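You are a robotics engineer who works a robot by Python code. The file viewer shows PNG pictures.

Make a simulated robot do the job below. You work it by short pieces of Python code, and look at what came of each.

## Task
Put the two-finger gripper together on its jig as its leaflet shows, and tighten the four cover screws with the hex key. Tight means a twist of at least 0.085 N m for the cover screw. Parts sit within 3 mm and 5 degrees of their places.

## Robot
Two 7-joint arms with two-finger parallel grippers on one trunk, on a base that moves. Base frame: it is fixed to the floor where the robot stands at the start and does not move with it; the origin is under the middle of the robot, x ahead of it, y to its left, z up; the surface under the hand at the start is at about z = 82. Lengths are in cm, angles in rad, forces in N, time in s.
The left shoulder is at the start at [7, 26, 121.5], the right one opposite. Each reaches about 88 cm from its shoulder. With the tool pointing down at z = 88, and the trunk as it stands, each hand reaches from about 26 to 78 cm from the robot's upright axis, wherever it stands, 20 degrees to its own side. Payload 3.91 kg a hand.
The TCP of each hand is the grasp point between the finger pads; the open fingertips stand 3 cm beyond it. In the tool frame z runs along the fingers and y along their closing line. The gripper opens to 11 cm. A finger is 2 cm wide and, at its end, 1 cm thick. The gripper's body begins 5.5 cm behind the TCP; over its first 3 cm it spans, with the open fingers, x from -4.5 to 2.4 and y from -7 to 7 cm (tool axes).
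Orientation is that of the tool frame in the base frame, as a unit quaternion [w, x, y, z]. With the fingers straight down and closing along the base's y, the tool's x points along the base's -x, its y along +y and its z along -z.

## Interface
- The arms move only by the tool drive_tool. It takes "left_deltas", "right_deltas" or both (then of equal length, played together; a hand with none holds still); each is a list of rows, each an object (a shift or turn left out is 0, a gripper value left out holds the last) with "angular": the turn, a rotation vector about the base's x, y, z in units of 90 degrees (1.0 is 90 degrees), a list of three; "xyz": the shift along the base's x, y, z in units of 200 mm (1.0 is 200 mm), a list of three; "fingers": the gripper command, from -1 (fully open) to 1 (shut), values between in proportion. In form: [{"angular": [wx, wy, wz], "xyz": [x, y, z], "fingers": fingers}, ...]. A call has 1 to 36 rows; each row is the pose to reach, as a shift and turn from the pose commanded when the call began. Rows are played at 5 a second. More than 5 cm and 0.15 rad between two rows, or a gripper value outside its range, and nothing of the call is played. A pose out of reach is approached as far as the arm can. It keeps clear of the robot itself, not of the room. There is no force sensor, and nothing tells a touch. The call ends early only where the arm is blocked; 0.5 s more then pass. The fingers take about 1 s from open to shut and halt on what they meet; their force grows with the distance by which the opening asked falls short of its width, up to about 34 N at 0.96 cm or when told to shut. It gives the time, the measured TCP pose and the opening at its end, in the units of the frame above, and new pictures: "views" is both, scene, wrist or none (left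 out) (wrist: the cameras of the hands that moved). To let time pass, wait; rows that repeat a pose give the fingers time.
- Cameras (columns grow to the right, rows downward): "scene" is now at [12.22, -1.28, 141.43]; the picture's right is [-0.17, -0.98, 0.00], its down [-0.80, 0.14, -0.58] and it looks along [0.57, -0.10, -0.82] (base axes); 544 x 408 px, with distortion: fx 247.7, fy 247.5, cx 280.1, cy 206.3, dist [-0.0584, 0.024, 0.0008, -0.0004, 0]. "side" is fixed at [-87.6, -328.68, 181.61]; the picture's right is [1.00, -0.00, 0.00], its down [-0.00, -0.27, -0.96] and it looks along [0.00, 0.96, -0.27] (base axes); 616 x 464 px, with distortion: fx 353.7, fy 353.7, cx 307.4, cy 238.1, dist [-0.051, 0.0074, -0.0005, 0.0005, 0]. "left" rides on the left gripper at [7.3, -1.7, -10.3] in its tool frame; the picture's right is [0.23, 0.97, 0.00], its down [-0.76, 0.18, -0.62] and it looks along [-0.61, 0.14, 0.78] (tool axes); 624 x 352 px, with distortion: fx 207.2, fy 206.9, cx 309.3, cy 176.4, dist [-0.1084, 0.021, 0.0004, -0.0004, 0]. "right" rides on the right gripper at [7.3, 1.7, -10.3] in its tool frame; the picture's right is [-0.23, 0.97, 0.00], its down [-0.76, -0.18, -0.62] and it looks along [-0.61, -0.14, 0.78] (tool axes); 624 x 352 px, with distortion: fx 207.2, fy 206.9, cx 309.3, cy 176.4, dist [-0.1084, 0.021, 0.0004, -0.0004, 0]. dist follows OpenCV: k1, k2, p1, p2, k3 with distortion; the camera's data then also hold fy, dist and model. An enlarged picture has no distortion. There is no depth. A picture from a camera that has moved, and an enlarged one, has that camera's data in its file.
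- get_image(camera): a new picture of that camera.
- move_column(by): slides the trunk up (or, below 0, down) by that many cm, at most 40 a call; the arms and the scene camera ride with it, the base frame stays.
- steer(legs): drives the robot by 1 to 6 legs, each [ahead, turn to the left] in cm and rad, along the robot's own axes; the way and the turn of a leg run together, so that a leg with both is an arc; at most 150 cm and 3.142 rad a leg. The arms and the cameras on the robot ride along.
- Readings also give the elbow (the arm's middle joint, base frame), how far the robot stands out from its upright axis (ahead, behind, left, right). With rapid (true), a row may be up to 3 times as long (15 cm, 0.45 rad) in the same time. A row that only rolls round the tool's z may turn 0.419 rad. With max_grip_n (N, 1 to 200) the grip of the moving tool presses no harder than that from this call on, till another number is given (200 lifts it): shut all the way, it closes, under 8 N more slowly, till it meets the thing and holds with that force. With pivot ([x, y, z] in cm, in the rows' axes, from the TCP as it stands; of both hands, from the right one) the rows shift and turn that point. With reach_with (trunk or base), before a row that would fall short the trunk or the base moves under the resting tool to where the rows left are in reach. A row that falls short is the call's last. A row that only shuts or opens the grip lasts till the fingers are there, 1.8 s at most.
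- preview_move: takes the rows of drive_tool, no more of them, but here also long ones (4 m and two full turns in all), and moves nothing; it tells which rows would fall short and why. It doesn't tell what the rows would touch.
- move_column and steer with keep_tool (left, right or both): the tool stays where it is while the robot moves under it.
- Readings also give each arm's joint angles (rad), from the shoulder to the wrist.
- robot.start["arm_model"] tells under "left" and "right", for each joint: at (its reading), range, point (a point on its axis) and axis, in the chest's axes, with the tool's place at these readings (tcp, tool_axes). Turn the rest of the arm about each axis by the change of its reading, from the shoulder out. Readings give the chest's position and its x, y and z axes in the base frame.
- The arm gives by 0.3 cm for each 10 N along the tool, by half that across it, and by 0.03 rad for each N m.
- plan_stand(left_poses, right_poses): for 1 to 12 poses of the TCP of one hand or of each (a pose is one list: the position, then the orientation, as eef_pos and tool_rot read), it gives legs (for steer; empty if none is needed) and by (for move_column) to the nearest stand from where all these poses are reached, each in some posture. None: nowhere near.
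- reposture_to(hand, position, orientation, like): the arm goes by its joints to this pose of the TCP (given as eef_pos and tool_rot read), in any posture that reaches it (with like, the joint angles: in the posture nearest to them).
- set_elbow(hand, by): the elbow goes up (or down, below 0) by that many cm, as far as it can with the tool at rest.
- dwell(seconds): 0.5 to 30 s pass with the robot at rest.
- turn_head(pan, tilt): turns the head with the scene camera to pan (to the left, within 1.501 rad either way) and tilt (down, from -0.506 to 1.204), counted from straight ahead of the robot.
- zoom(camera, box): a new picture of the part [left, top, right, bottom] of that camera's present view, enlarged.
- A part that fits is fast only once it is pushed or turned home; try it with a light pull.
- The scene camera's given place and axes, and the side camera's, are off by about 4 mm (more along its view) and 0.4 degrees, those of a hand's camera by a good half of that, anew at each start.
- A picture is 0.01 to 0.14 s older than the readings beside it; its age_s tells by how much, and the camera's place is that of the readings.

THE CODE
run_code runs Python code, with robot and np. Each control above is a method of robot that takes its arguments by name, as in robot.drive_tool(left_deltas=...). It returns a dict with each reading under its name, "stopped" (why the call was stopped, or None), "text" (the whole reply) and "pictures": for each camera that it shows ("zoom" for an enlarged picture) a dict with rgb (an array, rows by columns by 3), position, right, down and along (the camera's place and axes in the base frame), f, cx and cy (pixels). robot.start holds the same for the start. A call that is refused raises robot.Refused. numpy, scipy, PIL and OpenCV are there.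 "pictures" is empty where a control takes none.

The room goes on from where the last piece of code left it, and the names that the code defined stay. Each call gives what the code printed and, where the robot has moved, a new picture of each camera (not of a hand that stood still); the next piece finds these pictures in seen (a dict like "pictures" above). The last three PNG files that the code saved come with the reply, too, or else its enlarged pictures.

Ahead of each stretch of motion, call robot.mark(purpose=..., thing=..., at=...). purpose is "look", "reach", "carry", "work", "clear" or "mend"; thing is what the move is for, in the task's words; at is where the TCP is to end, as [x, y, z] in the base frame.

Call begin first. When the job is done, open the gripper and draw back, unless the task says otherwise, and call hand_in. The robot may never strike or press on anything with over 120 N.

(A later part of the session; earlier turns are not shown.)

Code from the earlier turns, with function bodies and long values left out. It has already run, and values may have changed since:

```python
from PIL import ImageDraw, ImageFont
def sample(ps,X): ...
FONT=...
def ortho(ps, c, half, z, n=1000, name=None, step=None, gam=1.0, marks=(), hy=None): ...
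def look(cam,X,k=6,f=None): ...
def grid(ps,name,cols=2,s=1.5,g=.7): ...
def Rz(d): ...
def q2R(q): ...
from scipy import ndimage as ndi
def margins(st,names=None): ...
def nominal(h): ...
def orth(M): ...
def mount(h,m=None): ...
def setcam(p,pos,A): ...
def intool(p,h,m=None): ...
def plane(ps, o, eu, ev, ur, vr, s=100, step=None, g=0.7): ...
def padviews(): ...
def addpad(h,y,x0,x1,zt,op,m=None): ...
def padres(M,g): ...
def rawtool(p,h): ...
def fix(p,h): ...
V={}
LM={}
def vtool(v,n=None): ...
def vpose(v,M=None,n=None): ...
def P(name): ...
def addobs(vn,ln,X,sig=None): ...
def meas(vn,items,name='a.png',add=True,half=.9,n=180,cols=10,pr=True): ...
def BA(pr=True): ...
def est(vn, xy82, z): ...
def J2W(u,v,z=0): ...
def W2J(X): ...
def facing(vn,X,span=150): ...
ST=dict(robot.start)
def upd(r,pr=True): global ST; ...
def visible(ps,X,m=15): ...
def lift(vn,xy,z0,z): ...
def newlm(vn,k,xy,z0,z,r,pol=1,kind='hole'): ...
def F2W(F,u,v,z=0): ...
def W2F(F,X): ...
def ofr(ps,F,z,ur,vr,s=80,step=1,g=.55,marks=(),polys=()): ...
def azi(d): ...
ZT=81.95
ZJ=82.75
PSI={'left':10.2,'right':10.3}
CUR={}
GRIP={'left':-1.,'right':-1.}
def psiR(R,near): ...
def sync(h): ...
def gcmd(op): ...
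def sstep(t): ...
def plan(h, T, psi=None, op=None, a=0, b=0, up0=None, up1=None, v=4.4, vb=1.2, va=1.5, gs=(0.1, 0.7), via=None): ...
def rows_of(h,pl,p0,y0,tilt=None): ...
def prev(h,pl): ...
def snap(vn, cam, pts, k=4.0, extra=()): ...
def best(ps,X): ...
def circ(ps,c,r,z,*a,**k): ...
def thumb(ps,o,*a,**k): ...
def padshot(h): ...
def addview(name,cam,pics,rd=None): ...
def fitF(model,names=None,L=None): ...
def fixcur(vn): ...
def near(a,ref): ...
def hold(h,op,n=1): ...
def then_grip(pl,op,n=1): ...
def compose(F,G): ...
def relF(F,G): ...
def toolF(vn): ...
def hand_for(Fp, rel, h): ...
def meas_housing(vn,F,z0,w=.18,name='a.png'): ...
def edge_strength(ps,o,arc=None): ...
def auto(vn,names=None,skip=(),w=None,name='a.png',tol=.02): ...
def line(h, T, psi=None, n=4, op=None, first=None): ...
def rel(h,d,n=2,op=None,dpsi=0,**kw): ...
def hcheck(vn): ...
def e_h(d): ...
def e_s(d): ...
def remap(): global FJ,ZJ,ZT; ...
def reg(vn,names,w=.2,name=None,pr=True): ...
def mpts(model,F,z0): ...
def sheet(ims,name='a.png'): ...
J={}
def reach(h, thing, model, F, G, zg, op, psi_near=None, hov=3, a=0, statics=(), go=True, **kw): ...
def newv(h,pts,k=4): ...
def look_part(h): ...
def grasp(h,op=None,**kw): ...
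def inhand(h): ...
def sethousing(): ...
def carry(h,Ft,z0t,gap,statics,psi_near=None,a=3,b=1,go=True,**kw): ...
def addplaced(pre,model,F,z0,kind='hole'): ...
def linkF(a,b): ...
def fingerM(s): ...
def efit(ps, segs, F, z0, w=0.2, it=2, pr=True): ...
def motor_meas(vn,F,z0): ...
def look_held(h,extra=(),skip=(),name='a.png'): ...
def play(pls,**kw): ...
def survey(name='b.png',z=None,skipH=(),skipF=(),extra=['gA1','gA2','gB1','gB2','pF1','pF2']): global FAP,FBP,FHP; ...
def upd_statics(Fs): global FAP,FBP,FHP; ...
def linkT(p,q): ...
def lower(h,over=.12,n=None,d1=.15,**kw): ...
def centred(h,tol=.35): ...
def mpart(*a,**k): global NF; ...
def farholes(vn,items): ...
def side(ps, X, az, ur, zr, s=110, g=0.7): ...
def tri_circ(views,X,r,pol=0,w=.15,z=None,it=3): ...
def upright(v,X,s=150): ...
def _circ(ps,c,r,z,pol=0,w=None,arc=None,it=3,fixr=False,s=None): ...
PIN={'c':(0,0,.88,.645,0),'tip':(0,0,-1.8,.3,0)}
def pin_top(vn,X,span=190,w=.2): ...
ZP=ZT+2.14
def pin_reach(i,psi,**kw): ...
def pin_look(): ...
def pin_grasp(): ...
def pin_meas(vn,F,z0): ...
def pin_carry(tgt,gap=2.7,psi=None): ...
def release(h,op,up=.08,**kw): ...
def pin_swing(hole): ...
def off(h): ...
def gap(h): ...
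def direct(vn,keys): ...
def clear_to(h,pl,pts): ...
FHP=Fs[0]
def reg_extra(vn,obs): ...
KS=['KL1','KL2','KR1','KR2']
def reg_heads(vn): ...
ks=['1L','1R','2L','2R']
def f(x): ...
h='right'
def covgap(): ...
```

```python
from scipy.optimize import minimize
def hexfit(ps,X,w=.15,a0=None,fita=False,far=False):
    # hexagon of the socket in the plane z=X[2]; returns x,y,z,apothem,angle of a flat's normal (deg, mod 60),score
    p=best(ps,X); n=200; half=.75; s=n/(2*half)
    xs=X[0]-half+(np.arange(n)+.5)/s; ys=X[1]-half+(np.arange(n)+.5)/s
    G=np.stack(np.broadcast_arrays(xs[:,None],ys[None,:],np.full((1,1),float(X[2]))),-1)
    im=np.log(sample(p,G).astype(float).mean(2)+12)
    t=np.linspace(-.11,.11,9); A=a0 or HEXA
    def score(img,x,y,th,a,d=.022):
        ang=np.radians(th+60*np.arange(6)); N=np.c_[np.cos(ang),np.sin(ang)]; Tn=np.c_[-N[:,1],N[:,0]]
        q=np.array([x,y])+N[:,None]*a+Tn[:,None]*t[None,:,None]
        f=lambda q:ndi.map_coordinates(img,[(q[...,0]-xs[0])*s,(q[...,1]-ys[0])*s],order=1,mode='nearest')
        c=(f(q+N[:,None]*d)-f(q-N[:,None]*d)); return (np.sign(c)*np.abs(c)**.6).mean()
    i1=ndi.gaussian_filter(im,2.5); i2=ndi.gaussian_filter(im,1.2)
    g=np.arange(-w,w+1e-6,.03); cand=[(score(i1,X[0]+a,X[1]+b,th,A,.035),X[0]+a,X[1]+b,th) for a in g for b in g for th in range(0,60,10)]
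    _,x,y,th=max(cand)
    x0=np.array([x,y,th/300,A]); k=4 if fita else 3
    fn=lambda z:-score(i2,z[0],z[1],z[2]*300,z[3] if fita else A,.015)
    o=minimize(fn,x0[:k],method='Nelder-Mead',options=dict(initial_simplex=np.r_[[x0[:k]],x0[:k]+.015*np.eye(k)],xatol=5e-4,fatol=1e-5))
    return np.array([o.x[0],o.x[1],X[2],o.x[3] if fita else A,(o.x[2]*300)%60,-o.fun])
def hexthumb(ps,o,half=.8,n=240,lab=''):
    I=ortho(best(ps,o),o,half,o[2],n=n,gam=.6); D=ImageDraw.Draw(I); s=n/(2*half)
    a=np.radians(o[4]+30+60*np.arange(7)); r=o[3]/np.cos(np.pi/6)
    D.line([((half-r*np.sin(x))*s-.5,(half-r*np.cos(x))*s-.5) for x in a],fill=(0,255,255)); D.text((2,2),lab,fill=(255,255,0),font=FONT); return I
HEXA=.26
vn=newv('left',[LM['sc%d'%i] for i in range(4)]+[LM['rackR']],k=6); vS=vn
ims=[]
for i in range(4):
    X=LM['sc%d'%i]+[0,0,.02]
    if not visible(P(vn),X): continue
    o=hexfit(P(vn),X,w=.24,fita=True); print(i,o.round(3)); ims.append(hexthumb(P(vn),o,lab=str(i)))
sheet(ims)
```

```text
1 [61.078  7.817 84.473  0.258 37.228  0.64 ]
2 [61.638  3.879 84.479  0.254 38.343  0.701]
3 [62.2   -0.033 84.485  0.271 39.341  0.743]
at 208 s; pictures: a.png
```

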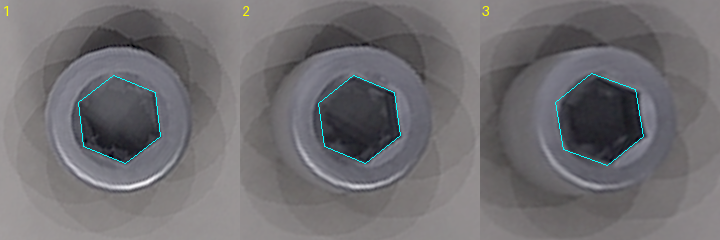

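```python
ZS=ZT+1.92   # underside of the screw heads in the rack
SCR={'c':(0,0,.55,.49,0),'tip':(0,0,-1.5,.3,0)}
def scr_plan(i,psi,**kw):
    h='left'; X=LM['sc%d'%i]; J[h]=dict(thing='cover screw',model=SCR,F=(X[0],X[1],psi),G=(0,0,0),zg=.1,z0=ZS,statics=['rackR'],i=i)
    T=np.array([X[0],X[1],ZS+3.1]); J[h]['T']=T; pl=plan(h,T+[0,0,2.0],psi,op=2.4,b=.8,gs=(.3,.8),**kw)
    txt=prev(h,np.r_[pl,[[*T,psi,0]]]); print(len(pl),txt); return pl,txt.startswith('every')
plL,ok=scr_plan(3,-150)
plR=plan('right',[50.3,-64.0,99.0],278,op=4.5,a=2.5,up0=9,gs=(.3,.8))
print(len(plR),prev('right',np.r_[plR,[[50.9,-68.6,97,278,0],[50.9,-68.6,91.5,278,0]]]))
print(plR.round(1))
```

```text
5 every row is in reach
15 every row is in reach
[[ 49.3 -21.1  89.4 188.6   1. ]
 [ 49.3 -21.1  90.4 188.6   1. ]
 [ 49.3 -21.3  92.5 190.6   1. ]
 [ 49.4 -24.2  95.1 198.6   1. ]
 [ 49.4 -28.   96.5 206.5   1. ]
 [ 49.5 -31.9  97.4 214.5   1. ]
 [ 49.6 -35.9  98.  222.4   0.9]
 [ 49.7 -39.9  98.4 230.3   0.8]
 [ 49.8 -43.9  98.7 238.3   0.6]
 [ 49.9 -47.9  98.9 246.2   0.4]
 [ 50.  -51.9  99.  254.2   0.2]
 [ 50.1 -56.   99.1 262.1   0.2]
 [ 50.2 -60.   99.1 270.1   0.2]
 [ 50.3 -62.8  99.  275.6   0.2]
 [ 50.3 -64.   99.  278.    0.2]]
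at 208 s; pictures: scene, side
```

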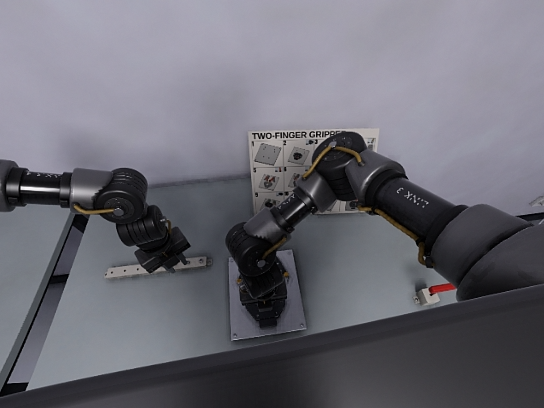

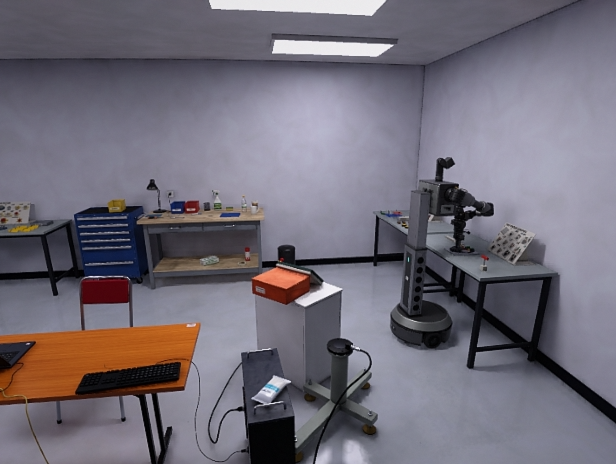

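```python
release('right',3.3,up=.9)
plL,ok=scr_plan(3,-150)
plR=plan('right',[50.3,-64.0,99.0],278,op=4.5,a=2.5,up0=9,gs=(.3,.8))
robot.mark(purpose='reach',thing='cover screw and hex key',at=J['left']['T'].tolist())
n=len(plR); plL2=np.r_[np.repeat([[*CUR['left'],PSI['left'],GRIP['left']]],max(0,n-len(plL)-3),0),plL]
play({'right':plR,'left':plL2})
def scr_look():
    h='left'; j=J[h]; X=np.array([*j['F'][:2],ZS+.56]); oth=[k for k in ['sc0','sc1','sc2','sc3'] if int(k[2])<j['i']]
    vn=newv(h,[X]+[LM[k] for k in j['statics']+oth],k=6); j['vn']=vn
    reg(vn,j['statics']); o=hexfit(P(vn),X,w=.24); fixcur(vn); print('head',o.round(3),'moved',(o[:2]-X[:2]).round(2)); j['F']=(o[0],o[1],j['F'][2]); j['ok']=o[5]>.4 and np.linalg.norm(o[:2]-X[:2])<.3
    sheet([hexthumb(P(vn),o)])
HEXA=.256
scr_look()
```

```text
right t 208.4 rows 2 at [ 49.37 -21.16  88.84] err [ 0.09 -0.05 -1.02] psi 188.60 (0.00) tilt [0.33 0.14] w 3.33 q [1.236, -0.119, -2.107, 1.819, -1.168, -0.447, 0.394] cz 138.15
5 every row is in reach
right t 212.1 rows 15 at [ 50.16 -44.93  98.6 ] err [-0.14 19.07 -0.4 ] psi 240.00 (-38.00) tilt [-0.07  0.36] w 4.23 q [1.632, 0.328, -2.562, 2.51, -0.806, -0.684, -0.572] cz 138.26
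left t 212.1 rows 15 at [61.95 -0.04 90.75] err [-0.233  0.053  1.729] psi -148.93 (1.07) tilt [ 0.17 -0.19] w 2.43 q [1.401, 0.368, -2.119, 1.686, -0.972, -0.223, 0.086] cz 138.26
['right hand out of reach, approached as far as the arm can: row 10 (row 10: joint 3, 4 at its end (1 is at the shoulder); short by 3.1 cm and 0.105 rad)', "left joints allow a turn about the tool's z of: [3.142, -2.967]", "right joints allow a turn about the tool's z of: [3.491, -2.443]"]
L93 {}
cur left [62.062 -0.021 90.729] -148.87 tilt [ 0.042 -0.244]
head [62.215 -0.09  84.481  0.256 38.543  0.91 ] moved [0.03 0.  ]
at 212 s; pictures: scene, right, left, side, a.png
```

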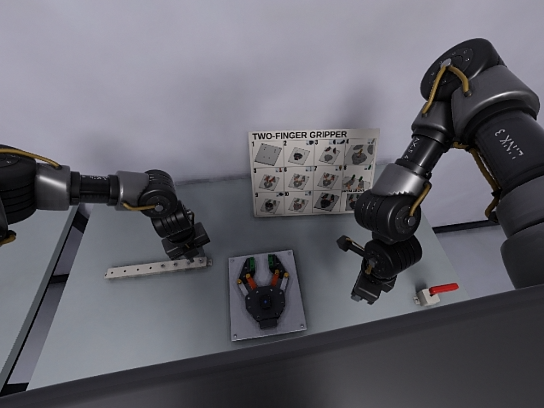

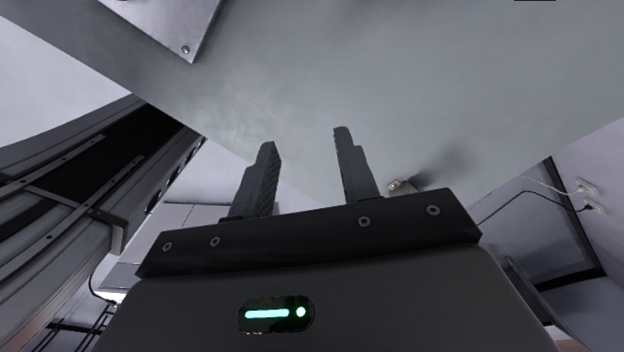

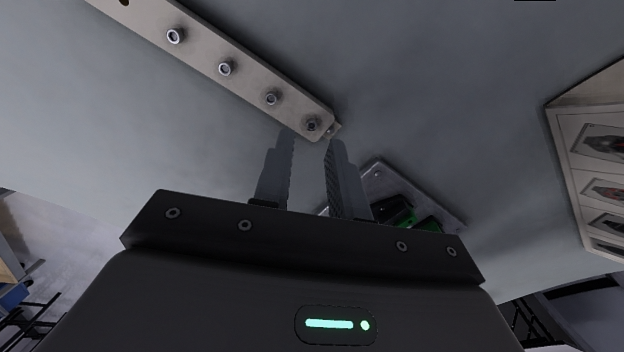

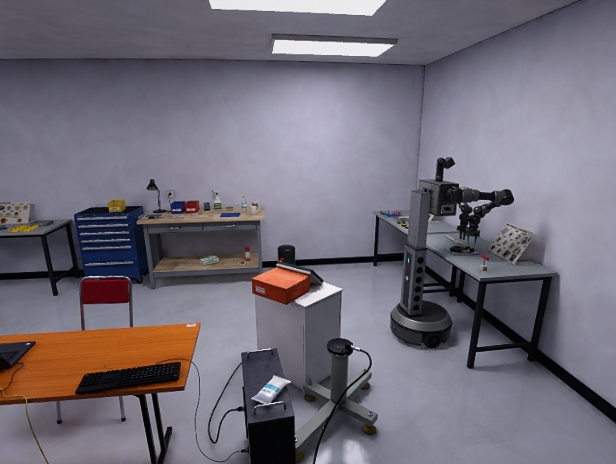

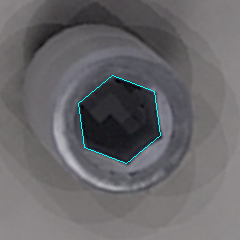

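```python
def prev2(pls):
    n=max(len(p) for p in pls.values()); pls={h:np.r_[p,np.repeat(p[-1:],n-len(p),0)] for h,p in pls.items()}
    idx=np.unique(np.linspace(0,n-1,min(36,n)).round().astype(int))
    return robot.preview_move(**{h+'_deltas':rows_of(h,p[idx],CUR[h],PSI[h]) for h,p in pls.items()})['text']
def wdist(pl,h='right'):
    c=np.array(ST['chest position']); A=np.array(ST['chest axes']); S=c+np.array([6.98,-26.01 if h=='right' else 26.01,0])@A
    return np.linalg.norm(pl[:,:3]+[0,0,19]-S,axis=1).round(1)
GRIP['right']=gcmd(4.23)
plR=plan('right',[51.0,-64.3,98.3],278,op=4.5,via=[[58,-52,97.5]])
j=J['left']; plL=plan('left',[j['F'][0],j['F'][1],ZS+3.1+1.6],-150,op=2.4,v=1.)
print(wdist(np.array([CUR['right']])),wdist(plR),len(plR),len(plL)); txt=prev2({'right':plR,'left':plL}); print(txt)
if txt.startswith('every') and wdist(plR)[2:].min()>30:
    play({'right':plR,'left':plL}); scr_look()
```

```text
[28.5] [29.  29.8 30.6 31.1 31.6 31.8 31.9] 7 5
every row is in reach
right t 214.2 rows 7 at [ 50.75 -64.06  98.16] err [-0.25  0.24 -0.14] psi 278.11 (0.11) tilt [-0.42  0.21] w 4.42 q [1.464, 1.391, -2.169, 2.396, -1.065, -0.503, -2.227] cz 138.18
left t 214.2 rows 7 at [62.06 -0.05 88.75] err [-0.155  0.04   0.129] psi -149.87 (0.13) tilt [ 0.09 -0.33] w 2.43 q [1.367, 0.356, -2.135, 1.637, -0.941, -0.229, 0.035] cz 138.18
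["left joints allow a turn about the tool's z of: [3.142, -3.142]", "right joints allow a turn about the tool's z of: [5.236, -0.698]"]
L94 {}
cur left [62.103 -0.034 88.758] -149.88 tilt [ 0.054 -0.355]
head [62.256 -0.16  84.481  0.256 38.025  0.935] moved [ 0.04 -0.07]
at 214 s; pictures: scene, right, left, side, a.png
```

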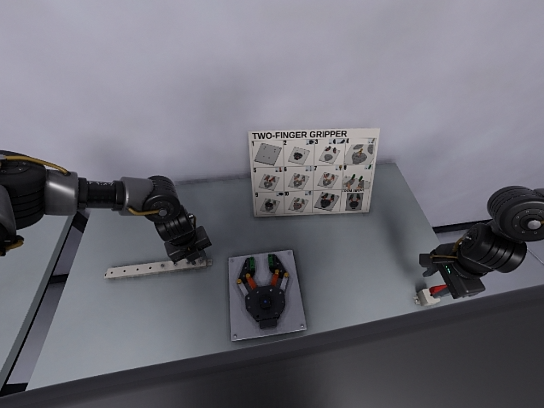

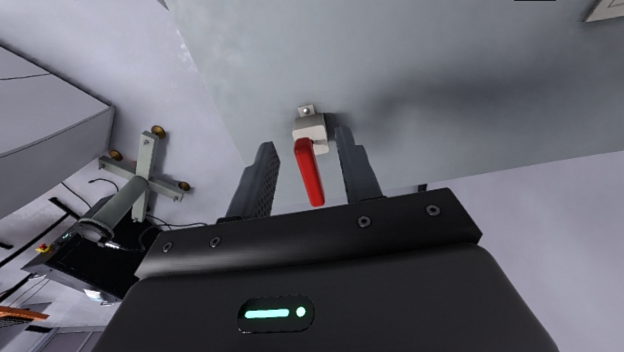

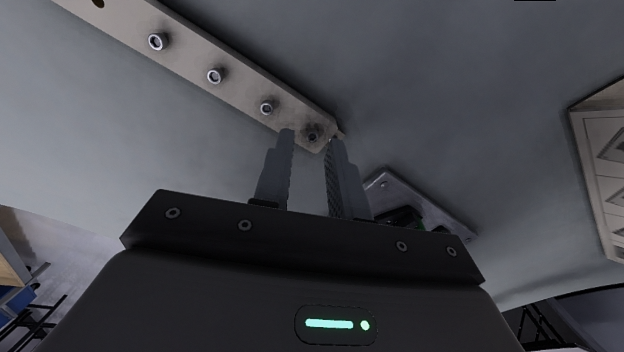

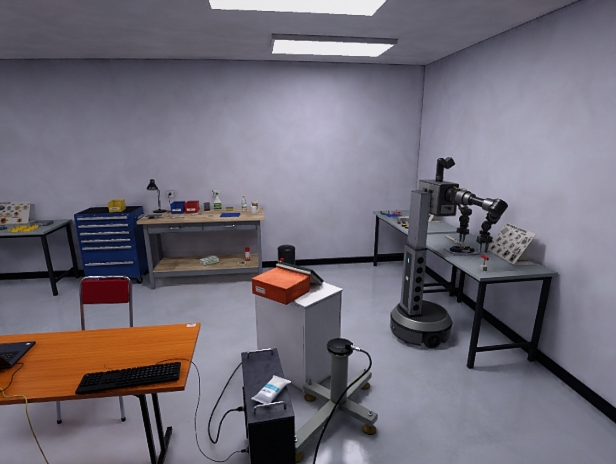

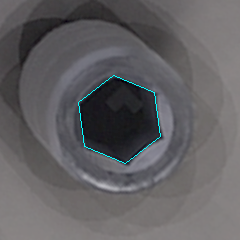

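```python
J4=['bFL','bFR','bNL','bNR']
def survey2(name='b.png',k=6):
    vn=newv('scene',[LM[k] for k in J4]+[F2W(FJ,u,v,ZJ+1) for u in(-9,-5,0,5,9) for v in(-7,0,7)],k=k)
    reg(vn,J4+['PL1','PL2','PR1','PR2'])
    ofr(P(vn),FHP,ZJ+2.9,(-7,17),(-9,9),s=45,step=0,g=.5).save(name); return vn
vn=survey2(); ZC=ZJ+2.91; ims=[]
for k in ['b1L','b1R','b2L','b2R']:
    X=LM['Ph'+k]; o=circ(P(vn),X,.35,ZC,0,w=.1,fixr=True); print(k,(o[:2]-X[:2]).round(3),o[4].round(3)); ims.append(thumb(P(vn),o,.8,200,k))
for k in KS:
    X=LM[k]; o=pin_top(vn,X,span=200); print(k,(o[:2]-X[:2]).round(3),o[4].round(3))
# screws, from the hand's views
for v in [vS,'L93','L94']:
    os_=[hexfit(P(v),LM['sc%d'%i]+[0,0,.02],w=.21) for i in range(4) if visible(P(v),LM['sc%d'%i])]
    print(v,[o[[0,1,4,5]].round(2).tolist() for o in os_], np.linalg.norm(np.diff(np.array(os_)[:,:2],axis=0),axis=1))
sheet(ims)
```

```text
S95 {'bFL': [0.01, 0.01], 'bFR': [-0.02, 0.02], 'bNL': [-0.01, 0.01], 'bNR': [0.03, -0.01], 'PL1': [-0.01, 0.0], 'PL2': [-0.0, 0.0], 'PR1': [0.01, 0.0], 'PR2': [0.01, -0.0]}
reg [-0.  0. -0.] [ 0.    0.   -0.02] maxres 0.7
b1L [0.026 0.032] 0.011
b1R [-0.015  0.021] 0.017
b2L [0.032 0.046] 0.009
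b2R [0.028 0.031] 0.02
KL1 [-0.001  0.013] 0.011
KL2 [ 0.003 -0.008] 0.005
KR1 [-0.006  0.002] 0.011
KR2 [-0.004 -0.018] 0.009
L92 [[61.08, 7.82, 37.09, 0.63], [61.64, 3.88, 38.63, 0.7], [62.2, -0.05, 38.31, 0.71]] [3.977 3.973]
L93 [[60.43, 11.85, 40.69, 0.69], [60.98, 7.93, 59.53, 0.42], [61.69, 3.87, 36.93, 0.58], [62.22, -0.09, 38.28, 0.91]] [3.961 4.124 3.991]
L94 [[60.48, 11.84, 41.14, 0.7], [61.04, 7.87, 40.6, 0.57], [61.74, 3.82, 37.18, 0.57], [62.26, -0.16, 38.2, 0.94]] [4.012 4.104 4.016]
at 214 s; pictures: b.png, a.png
```

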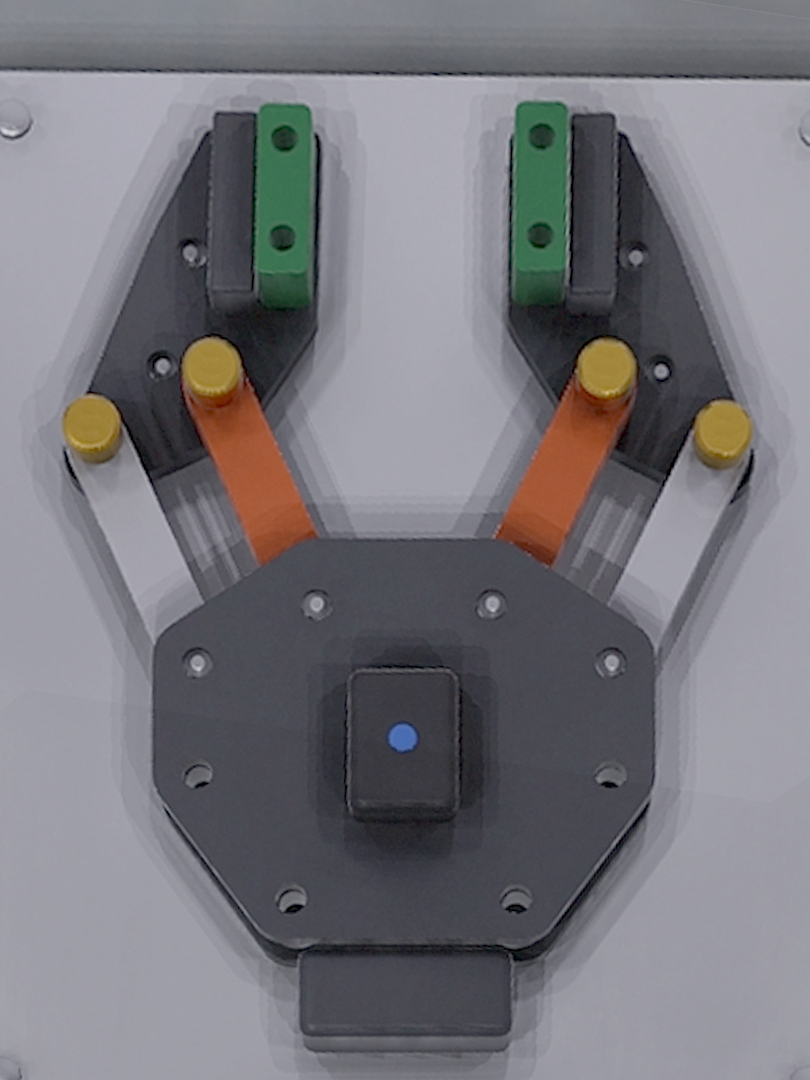

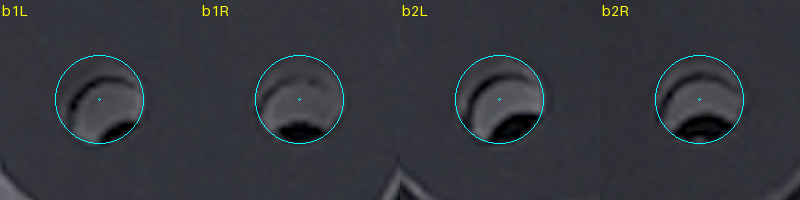

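```python
for k in ['b1L','b1R','b2L','b2R']: LM['C'+k]=np.array([LM['Ph'+k][0]+.012,LM['Ph'+k][1]+.03,ZC])
def scr_grasp():
    h='left'; j=J[h]; robot.mark(purpose='reach',thing='cover screw',at=j['T'].tolist())
    play({h:then_grip(line(h,[j['F'][0],j['F'][1],ZS+3.1],n=3,first=1,op=2.0),0)})
    X=np.array([*j['F'][:2],ZS+.56]); oth=[k for k in ['sc0','sc1','sc2','sc3'] if int(k[2])<j['i']]
    vn=newv(h,[X]+[LM[k] for k in j['statics']+oth],k=6); j['vn']=vn
    reg(vn,j['statics']); fixcur(vn); o=hexfit(P(vn),X,w=.24); Ft,zt=toolF(vn)
    j['rel']=relF(Ft,(o[0],o[1],Ft[2])); j['dz']=zt-ZS; j['hex']=(o[4]-Ft[2])%60; print('head in hand',np.round(j['rel'],2),'dz',round(j['dz'],2),o[4:].round(2))
    grid([hexthumb(P(vn),o,n=350),look(h,X,k=10)],'a.png',s=1,g=.55)
scr_grasp()
```

```text
left t 215.6 rows 5 at [62.24 -0.19 87.04] err [-0.016 -0.03   0.019] psi -149.87 (0.01) tilt [-0.05 -0.25] w 0.86 q [1.332, 0.339, -2.14, 1.583, -0.92, -0.229, 0.007] cz 138.18
L96 {}
cur left [62.245 -0.208 87.05 ] -149.87 tilt [-0.041 -0.282]
head in hand [-0.1  0.   0. ] dz 3.13 [41.87  0.81]
at 216 s; pictures: scene, left, side, a.png
```

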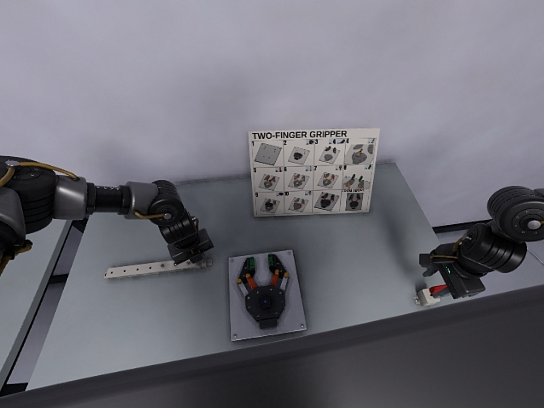

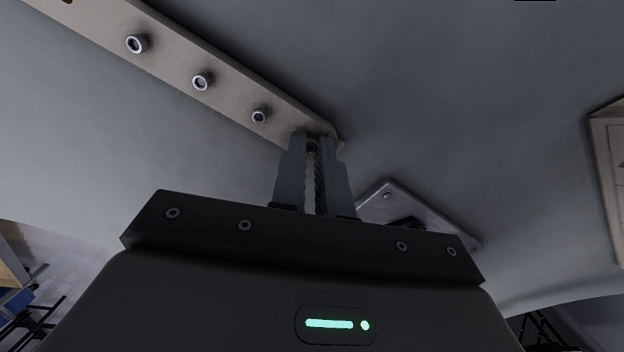

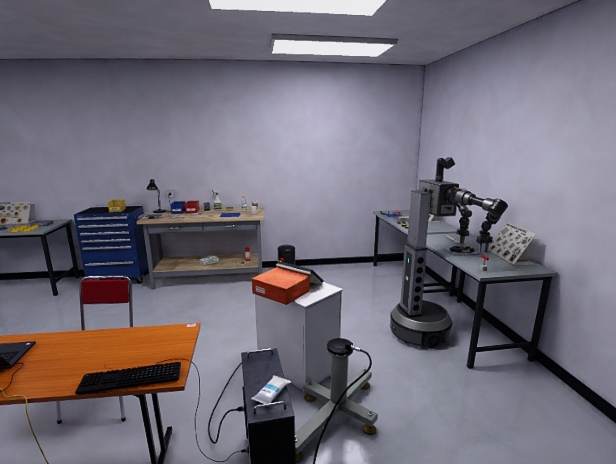

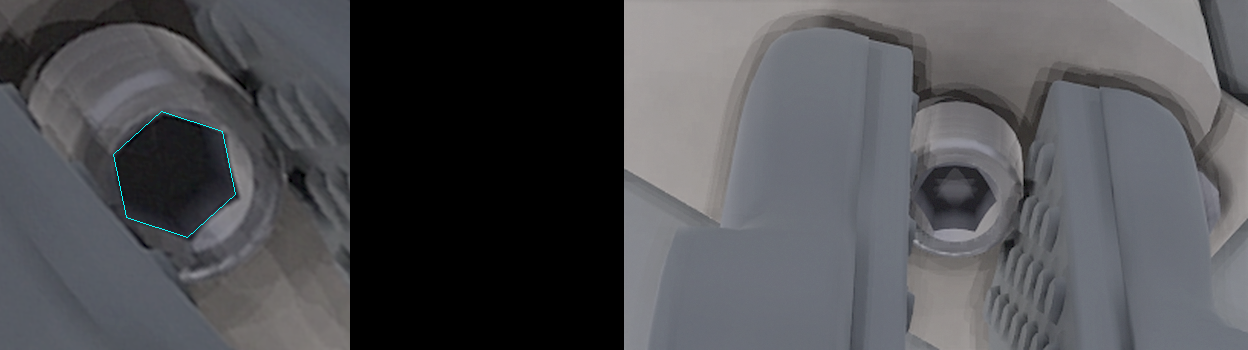

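```python
def scr_top(vn,X,span=200,w=.12,pol=0,fixr=True):
    return circ(P(vn),X,.495,X[2],pol,w=w,arc=tuple(np.array(facing(vn,X,span))+180),fixr=fixr)
ims=[]
for v in [vS,'L93','L94','L96']:
    os_=[]
    for i in range(4):
        X=LM['sc%d'%i]
        if not visible(P(v),X) or (v=='L96' and i==3): continue
        o=min([scr_top(v,X+np.array([a,b,0]),w=.07) for a in(-.08,0,.08) for b in(-.08,0,.08)],key=lambda o:o[4]); os_.append(o); ims.append(thumb(P(v),o,.8,150,v+' %d'%i))
    print(v,[o[[0,1,4]].round(3).tolist() for o in os_], np.linalg.norm(np.diff(np.array(os_)[:,:2],axis=0),axis=1))
grid(ims,'a.png',cols=7,s=1)
print([LM['sc%d'%i] for i in range(4)])
```

```text
L92 [[61.094, 7.853, 0.006], [61.642, 3.889, 0.004], [62.198, -0.06, 0.003]] [4.001 3.989]
L93 [[60.512, 11.955, 0.005], [61.092, 7.81, 0.006], [61.664, 3.867, 0.006], [62.305, 0.01, 0.01]] [4.185 3.984 3.91 ]
L94 [[60.565, 11.926, 0.003], [61.127, 7.984, 0.004], [61.512, 3.984, 0.004], [62.071, 0.014, 0.004]] [3.982 4.019 4.009]
L96 [[60.58, 11.787, 0.008], [60.97, 7.986, 0.003], [61.502, 3.73, 0.002]] [3.821 4.289]
[array([60.519, 11.8  , 84.465]), array([61.085,  7.843, 84.453]), array([61.634,  3.875, 84.459]), array([62.183, -0.093, 84.465])]
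at 216 s; pictures: a.png
```

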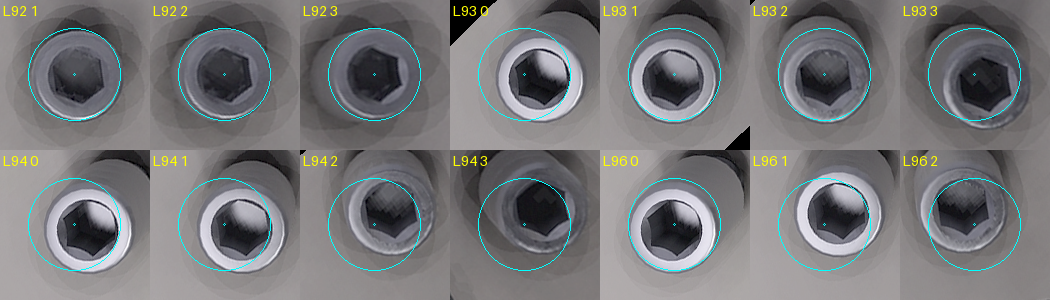

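```python
def hexfit(ps,X,w=.15,pr=False,rim=True):
    # X[2]: top of the head. Hexagon (0.03 lower), countersink circle and the far rim (0.05 lower) together
    p=best(ps,X); c=p[0]['position']; n=240; half=.9; s=n/(2*half)
    xs=X[0]-half+(np.arange(n)+.5)/s; ys=X[1]-half+(np.arange(n)+.5)/s
    G=np.stack(np.broadcast_arrays(xs[:,None],ys[None,:],np.full((1,1),float(X[2]))),-1)
    im=np.log(sample(p,G).astype(float)+15)
    sl=(c[:2]-X[:2])/(c[2]-X[2]); az=np.arctan2(sl[1],sl[0])
    def model(th):
        ang=np.radians(th+60*np.arange(6)); N=np.c_[np.cos(ang),np.sin(ang)]; Tn=np.c_[-N[:,1],N[:,0]]; t=np.linspace(-.11,.11,7)
        q=(N[:,None]*HEXA+Tn[:,None]*t[None,:,None]).reshape(-1,2); dz=np.tile(.04*(1-(t/.15)**2),6)+.005; q=q+sl*dz[:,None]; Nn=np.repeat(N,7,0); wt=np.ones(42)
        b=np.linspace(0,2*np.pi,24,endpoint=False); U=np.c_[np.cos(b),np.sin(b)]; q=np.r_[q,U*CSR]; Nn=np.r_[Nn,U]; wt=np.r_[wt,np.full(24,.7)]
        if rim:
            b=az+np.pi+np.linspace(-1.6,1.6,24); U=np.c_[np.cos(b),np.sin(b)]; q=np.r_[q,U*.497+sl*.04]; Nn=np.r_[Nn,U]; wt=np.r_[wt,np.full(24,1.)]
        return q,Nn,wt
    def grads(sg): return [ndi.gaussian_filter(im,(sg,sg,0),order=o)*s for o in((1,0,0),(0,1,0))]
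    def score(g,xy,m):
        q,Nn,wt=m; Q=np.atleast_2d(xy)[:,None]+q; co=[(Q[...,0]-xs[0])*s,(Q[...,1]-ys[0])*s]
        v=sum((ndi.map_coordinates(g[0][...,k],co,order=1,mode='nearest')*Nn[:,0]+ndi.map_coordinates(g[1][...,k],co,order=1,mode='nearest')*Nn[:,1])**2 for k in range(3))
        return ((v/3)**.25*wt).sum(1)/wt.sum()
    g1=grads(1.8); g2=grads(1.1); gg=np.arange(-w,w+1e-6,.015); XY=np.array([(X[0]+a,X[1]+b) for a in gg for b in gg])
    cand=[]
    for th in range(0,60,6): sc=score(g1,XY,model(th)); i=sc.argmax(); cand.append((sc[i],*XY[i],th/300))
    x0=np.array(max(cand)[1:])
    o=minimize(lambda z:-score(g2,z[:2],model(z[2]*300))[0],x0,method='Nelder-Mead',options=dict(initial_simplex=np.r_[[x0],x0+.01*np.eye(3)],xatol=3e-4,fatol=1e-5))
    return np.array([o.x[0],o.x[1],X[2],HEXA,(o.x[2]*300)%60,-o.fun])
def hexthumb(ps,o,half=.8,n=240,lab=''):
    I=ortho(best(ps,o),o,half,o[2],n=n,gam=.6); D=ImageDraw.Draw(I); s=n/(2*half)
    for x in np.radians(o[4]+30+60*np.arange(6)):
        D.line([((half-r*np.sin(x))*s-.5,(half-r*np.cos(x))*s-.5) for r in(.3,.5)],fill=(0,255,255))
    D.text((2,2),lab,fill=(255,255,0),font=FONT); return I
CSR=.31; ims=[]
for v in [vS,'L93','L94','L96']:
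    os_=[]
    for i in range(4):
        X=LM['sc%d'%i]*[1,1,0]+[0,0,ZS+.6]
        if not visible(P(v),X): continue
        o=hexfit(P(v),X,w=.21); os_.append(o); ims.append(hexthumb(P(v),o,n=200,lab=v+' %d'%i))
    print(v,[o[[0,1,4,5]].round(3).tolist() for o in os_], np.linalg.norm(np.diff(np.array(os_)[:,:2],axis=0),axis=1))
grid(ims,'a.png',cols=8,s=1)
```

```text
L92 [[61.079, 7.824, 38.198, 3.691], [61.639, 3.889, 37.557, 3.868], [62.196, -0.048, 37.901, 3.551]] [3.975 3.976]
L93 [[60.502, 11.767, 38.359, 5.319], [61.078, 7.816, 38.003, 4.81], [61.678, 3.866, 51.674, 3.305], [62.217, -0.087, 38.995, 4.262]] [3.993 3.995 3.99 ]
L94 [[60.548, 11.755, 37.667, 5.137], [61.117, 7.788, 37.945, 4.768], [61.688, 3.819, 37.768, 3.802], [62.256, -0.158, 38.338, 4.301]] [4.008 4.01  4.017]
L96 [[60.568, 11.782, 37.966, 4.817], [61.14, 7.822, 38.679, 4.677], [61.711, 3.865, 38.62, 3.866], [62.333, -0.162, 41.926, 3.935]] [4.001 3.998 4.075]
at 216 s; pictures: a.png
```

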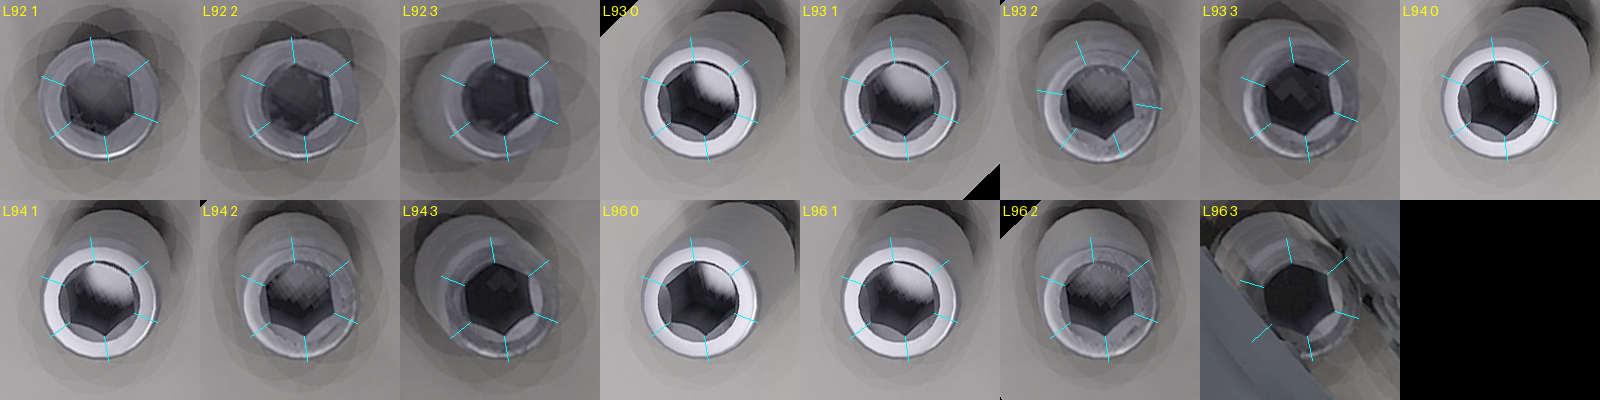

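```python
def ringfit(ps,X,r,w=.2,arc=(0,360)):
    p=best(ps,X); half=r+w+.12; n=int(half*2*140); s=n/(2*half)
    xs=X[0]-half+(np.arange(n)+.5)/s; ys=X[1]-half+(np.arange(n)+.5)/s
    G=np.stack(np.broadcast_arrays(xs[:,None],ys[None,:],np.full((1,1),float(X[2]))),-1)
    im=np.log(sample(p,G).astype(float)+15); b=np.radians(np.linspace(*arc,60,endpoint=False)); U=np.c_[np.cos(b),np.sin(b)]
    def grads(sg): return [ndi.gaussian_filter(im,(sg,sg,0),order=o)*s for o in((1,0,0),(0,1,0))]
    def score(g,xy):
        Q=np.atleast_2d(xy)[:,None]+U*r; co=[(Q[...,0]-xs[0])*s,(Q[...,1]-ys[0])*s]
        v=sum((ndi.map_coordinates(g[0][...,k],co,order=1,mode='nearest')*U[:,0]+ndi.map_coordinates(g[1][...,k],co,order=1,mode='nearest')*U[:,1])**2 for k in range(3))
        return ((v/3)**.2).mean(1)
    g1=grads(1.6); gg=np.arange(-w,w+1e-6,.012); XY=np.array([(X[0]+a,X[1]+b) for a in gg for b in gg]); sc=score(g1,XY); x0=XY[sc.argmax()]
    o=minimize(lambda z:-score(g1,z)[0],x0,method='Nelder-Mead',options=dict(initial_simplex=np.r_[[x0],x0+.008*np.eye(2)],xatol=3e-4,fatol=1e-5))
    return np.array([o.x[0],o.x[1],X[2],r,-o.fun/np.median(sc)])
for k in ks: LM['Cp'+k]=np.array([LM['Php'+k][0]+.006,LM['Php'+k][1]+.032,ZC])
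CH=['Cp1L','Cp1R','Cp2L','Cp2R','Cb1L','Cb1R','Cb2L','Cb2R']; FILLED=set()
def reg_cover(vn,w=.25,pr=True,thr=1.3):
    ims=auto(vn,J4,w=.2,name=None); ob={}
    for k in CH:
        if k in FILLED or not visible(P(vn),LM[k],m=25): continue
        o=ringfit(P(vn),LM[k],.35,w); ok=o[4]>thr; ims.append(thumb(P(vn),o,.8,120,k+(' %.1f'%o[4])+('' if ok else ' X')))
        if ok: ob[k]=o
    d=np.array([o[:2]-LM[k][:2] for k,o in ob.items()]); m=np.median(d,0); ob={k:o for (k,o),e in zip(ob.items(),d) if np.linalg.norm(e-m)<.1}
    if pr: print({k:(o[:2]-LM[k][:2]).round(2).tolist() for k,o in ob.items()})
    reg_extra(vn,ob); return ims
def scr_held(name='a.png'):
    h='left'; j=J[h]; F=compose((*CUR[h][:2],PSI[h]),j['rel']); z0=CUR[h][2]-j['dz']
    vn=newv(h,[np.array([F[0],F[1],z0]),LM[j['tgt']]]+[LM[k] for k in CH+J4],k=6); j['vn']=vn
    ims=reg_cover(vn); fixcur(vn); Ft,zt=toolF(vn); F=compose(Ft,j['rel']); z0=zt-j['dz']
    o=hexfit(P(vn),np.array([F[0],F[1],z0+.6]),w=.09); r=relF(Ft,(o[0],o[1],Ft[2])); print('in hand',np.round(r,3),'was',np.round(j['rel'],3),'score',o[5].round(1),'gap %.2f'%(z0-ZC),'off',(o[:2]-LM[j['tgt']][:2]).round(2))
    j['rel']=r; j['F']=(o[0],o[1],Ft[2]); sheet(ims,name)
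    c=vpose(V[vn])[0]; e=Rz(azi(c-o[:3])+90)@np.array([1.,0,0])
    grid([hexthumb(P(vn),o,n=350),plane(P(vn),[o[0],o[1],z0],e,[0,0,-1],(-1.2,1.2),(-1.6,3.4),s=110,step=.5,g=.5),look(h,[o[0],o[1],z0-1],k=10)],'b.png',cols=3,s=1,g=.5)
def scr_carry(tgt,psi,gap=2.3):
    h='left'; j=J[h]; j.update(tgt=tgt,Ft=(LM[tgt][0],LM[tgt][1],psi),z0t=ZC); o,psi=hand_for(j['Ft'],j['rel'],h)
    T=np.array([*o,ZC+j['dz']]); pl=plan(h,T+[0,0,gap],psi,a=2.4,b=1,up0=7,up1=4,va=1.0)
    txt=prev(h,np.r_[pl,[[*T,psi,pl[-1,4]]]]); print(len(pl),'rows;',txt,'tip z',(pl[:,2]-j['dz']-1.6).round(1),'y',pl[:,1].round(0))
    if txt.startswith('every'):
        robot.mark(purpose='carry',thing='cover screw',at=T.tolist()); play({h:pl}); scr_held()
scr_carry('Cb1R',-150)
```

```text
13 rows; every row is in reach tip z [82.6 83.3 84.2 86.5 88.6 89.6 90.2 90.4 90.2 89.7 88.1 87.  86.6] y [ -0.  -0.  -0.  -1.  -4.  -8. -11. -15. -19. -22. -26. -26. -26.]
left t 218.7 rows 13 at [ 49.08 -25.59  91.25] err [-0.218  0.174 -0.09 ] psi -149.87 (0.13) tilt [-0.02 -0.36] w 0.86 q [1.271, -0.257, -2.063, 1.754, -1.208, -0.36, 0.791] cz 138.23
L97 {'bNL': [0.07, 0.06], 'bNR': [0.05, 0.05]}
{'Cp1L': [0.06, 0.03], 'Cp1R': [0.05, 0.06], 'Cp2L': [0.08, 0.01], 'Cp2R': [0.06, 0.08], 'Cb1L': [0.07, 0.03], 'Cb1R': [0.07, 0.07], 'Cb2L': [0.03, 0.05], 'Cb2R': [0.05, 0.05]}
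reg [-0.05 -0.05  0.03] [-0.02 -0.03  0.03] maxres 1.4
cur left [ 49.145 -25.641  91.268] -149.89 tilt [ 0.062 -0.308]
in hand [-0.093  0.006  0.   ] was [-0.097  0.004  0.   ] score 3.9 gap 2.23 off [-0.16  0.12]
at 219 s; pictures: scene, left, side, a.png, b.png
```

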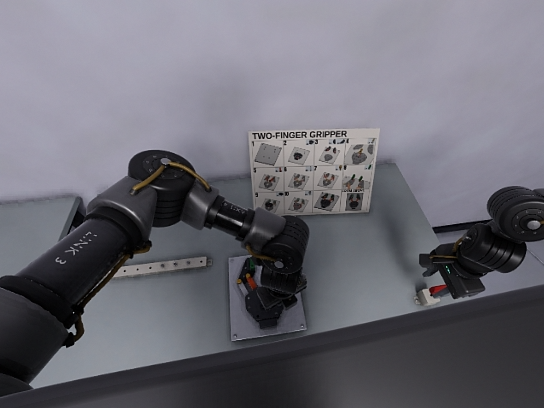

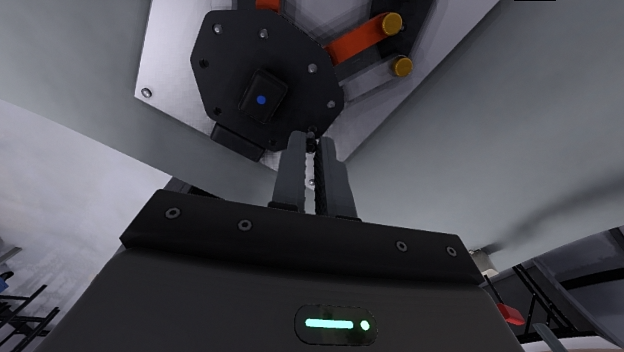

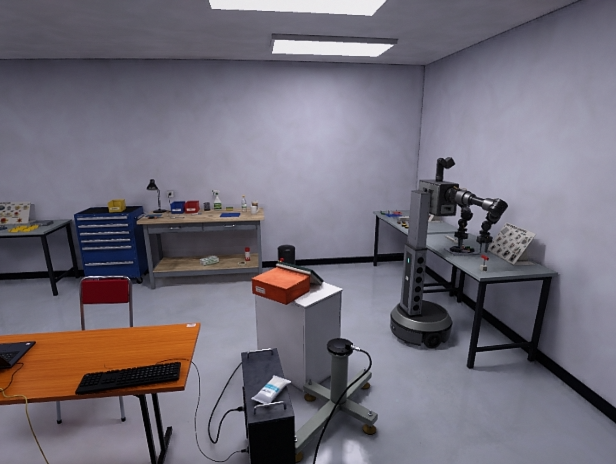

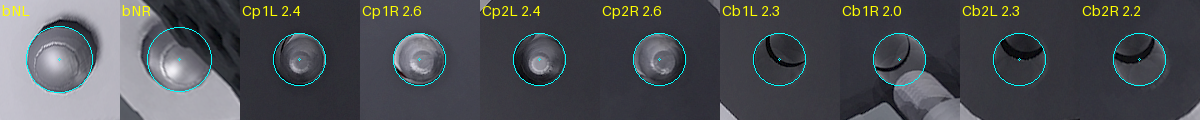

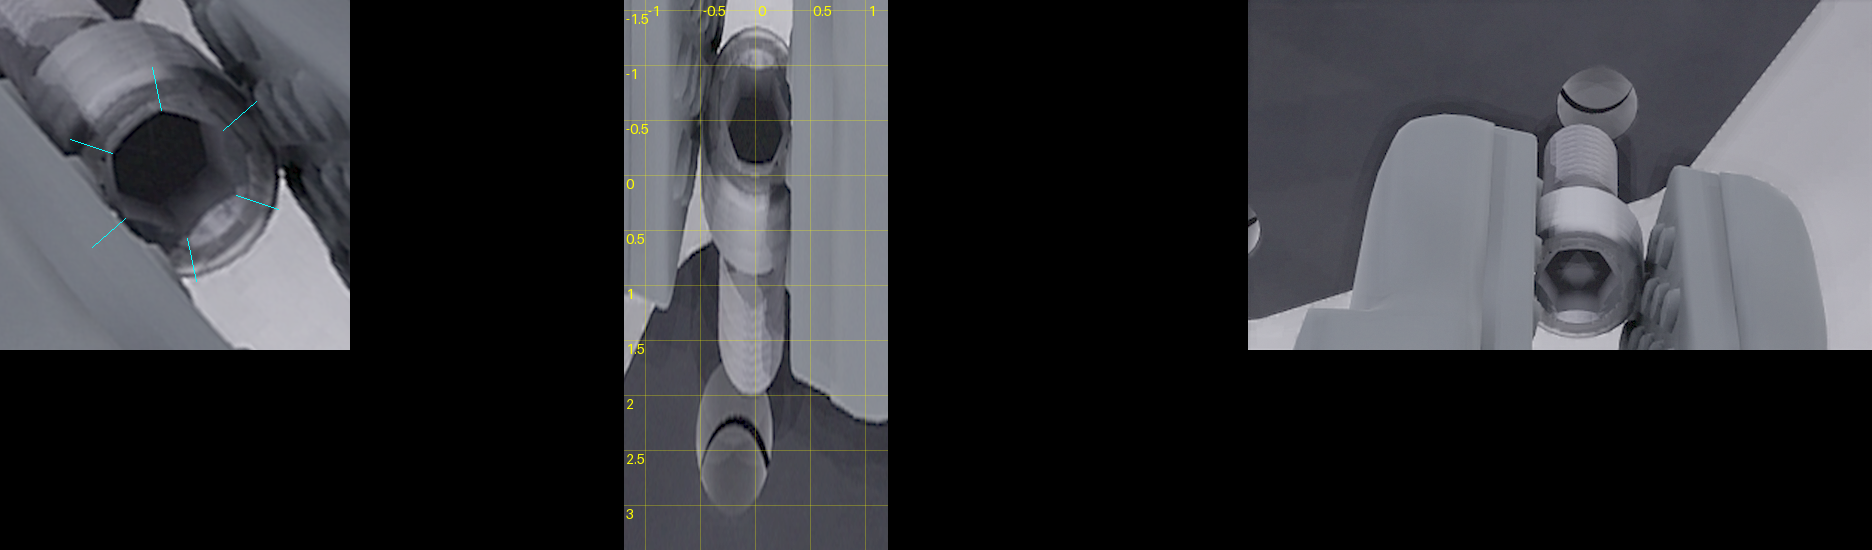

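```python
def scr_lower(g,n=4):
    h='left'; j=J[h]; o,psi=hand_for(j['Ft'],j['rel'],h); T=np.array([*o,ZC+j['dz']+g])
    pl=line(h,T,psi,n=n+1,first=1); pl[:,2]=np.linspace(CUR[h][2]-.12,T[2],n+1); play({h:pl}); scr_held()
scr_lower(.6)
```

```text
left t 220.0 rows 5 at [ 49.33 -25.99  90.27] err [ 0.03 -0.23  0.63] psi -150.09 (-0.09) tilt [ 0.09 -0.33] w 0.9 q [1.25, -0.26, -2.075, 1.712, -1.19, -0.367, 0.752] cz 138.16
L98 {'bNL': [0.02, 0.01], 'bNR': [0.0, -0.0]}
{'Cp1L': [-0.0, -0.02], 'Cp1R': [-0.01, 0.0], 'Cp2L': [0.01, -0.03], 'Cp2R': [-0.0, 0.02], 'Cb1L': [0.03, -0.03], 'Cb2L': [0.04, -0.01], 'Cb2R': [0.03, 0.02]}
reg [0.01 0.01 0.05] [ 0.   -0.02  0.04] maxres 1.4
cur left [ 49.334 -25.941  90.311] -150.07 tilt [ 0.069 -0.403]
in hand [0.05  0.038 0.   ] was [-0.093  0.006  0.   ] score 3.7 gap 1.27 off [-0.07 -0.28]
at 220 s; pictures: scene, left, side, a.png, b.png
```

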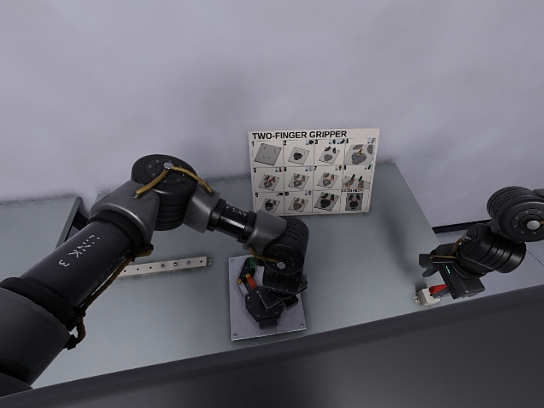

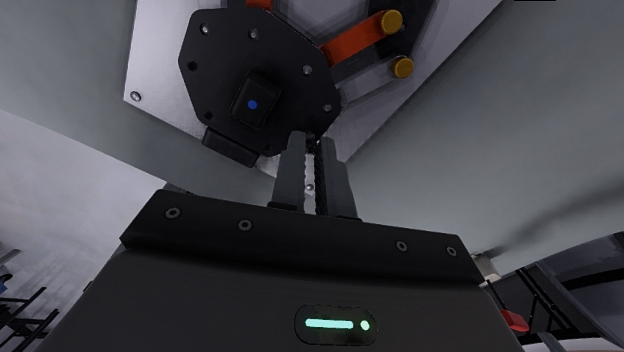

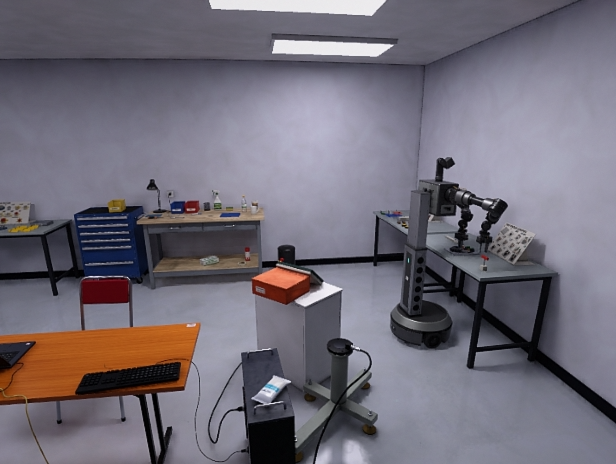

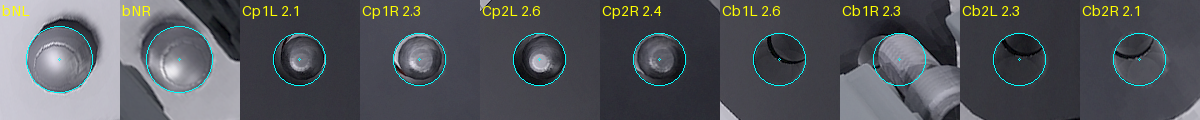

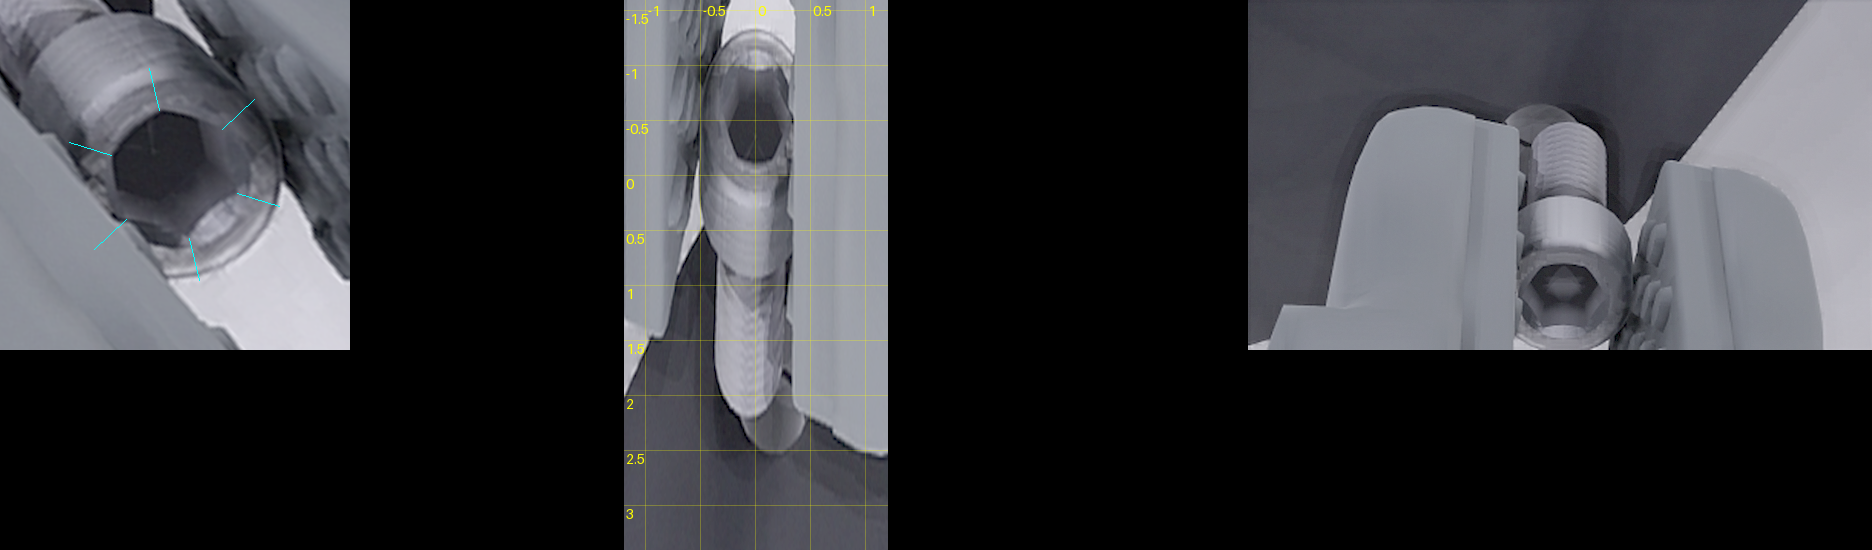

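```python
j=J['left']; vn=j['vn']; X=LM[j['tgt']]
a=ortho(best(P(vn),X),X,.9,ZC,n=540,gam=.5,step=.2,marks=[(X[0],X[1],.35)])
o=ringfit(P(vn),X+[0,-.2,.05],.295,w=.15,arc=facing(vn,X,170)); print(o, o[:2]-X[:2])
b=thumb(P(vn),o,.9,540)
grid([a,b],'a.png',s=1)
Ft,zt=toolF(vn); print(Ft,zt,'tip in hand',relF(Ft,(o[0],o[1],Ft[2])))
for z in (.6,.75,.9):
    F=compose(Ft,(0,0,0)); oo=hexfit(P(vn),np.array([F[0],F[1],zt-3.13+z]),w=.15); print(z,oo[4:].round(2),np.round(relF(Ft,(oo[0],oo[1],Ft[2])),3))
```

```text
[ 49.491 -25.906  85.961   0.295   2.983] [ 0.107 -0.187]
(np.float64(49.33411539915555), np.float64(-25.941155292976557), np.float64(-150.072398535605)) 90.31067495882886 tip in hand (np.float64(-0.15332698318906193), np.float64(0.047941951224467316), np.float64(0.0))
0.6 [42.2   3.71] [0.051 0.045 0.   ]
0.75 [41.78  3.85] [-0.039  0.02   0.   ]
0.9 [40.93  3.75] [-0.129 -0.005  0.   ]
at 220 s; pictures: a.png
```

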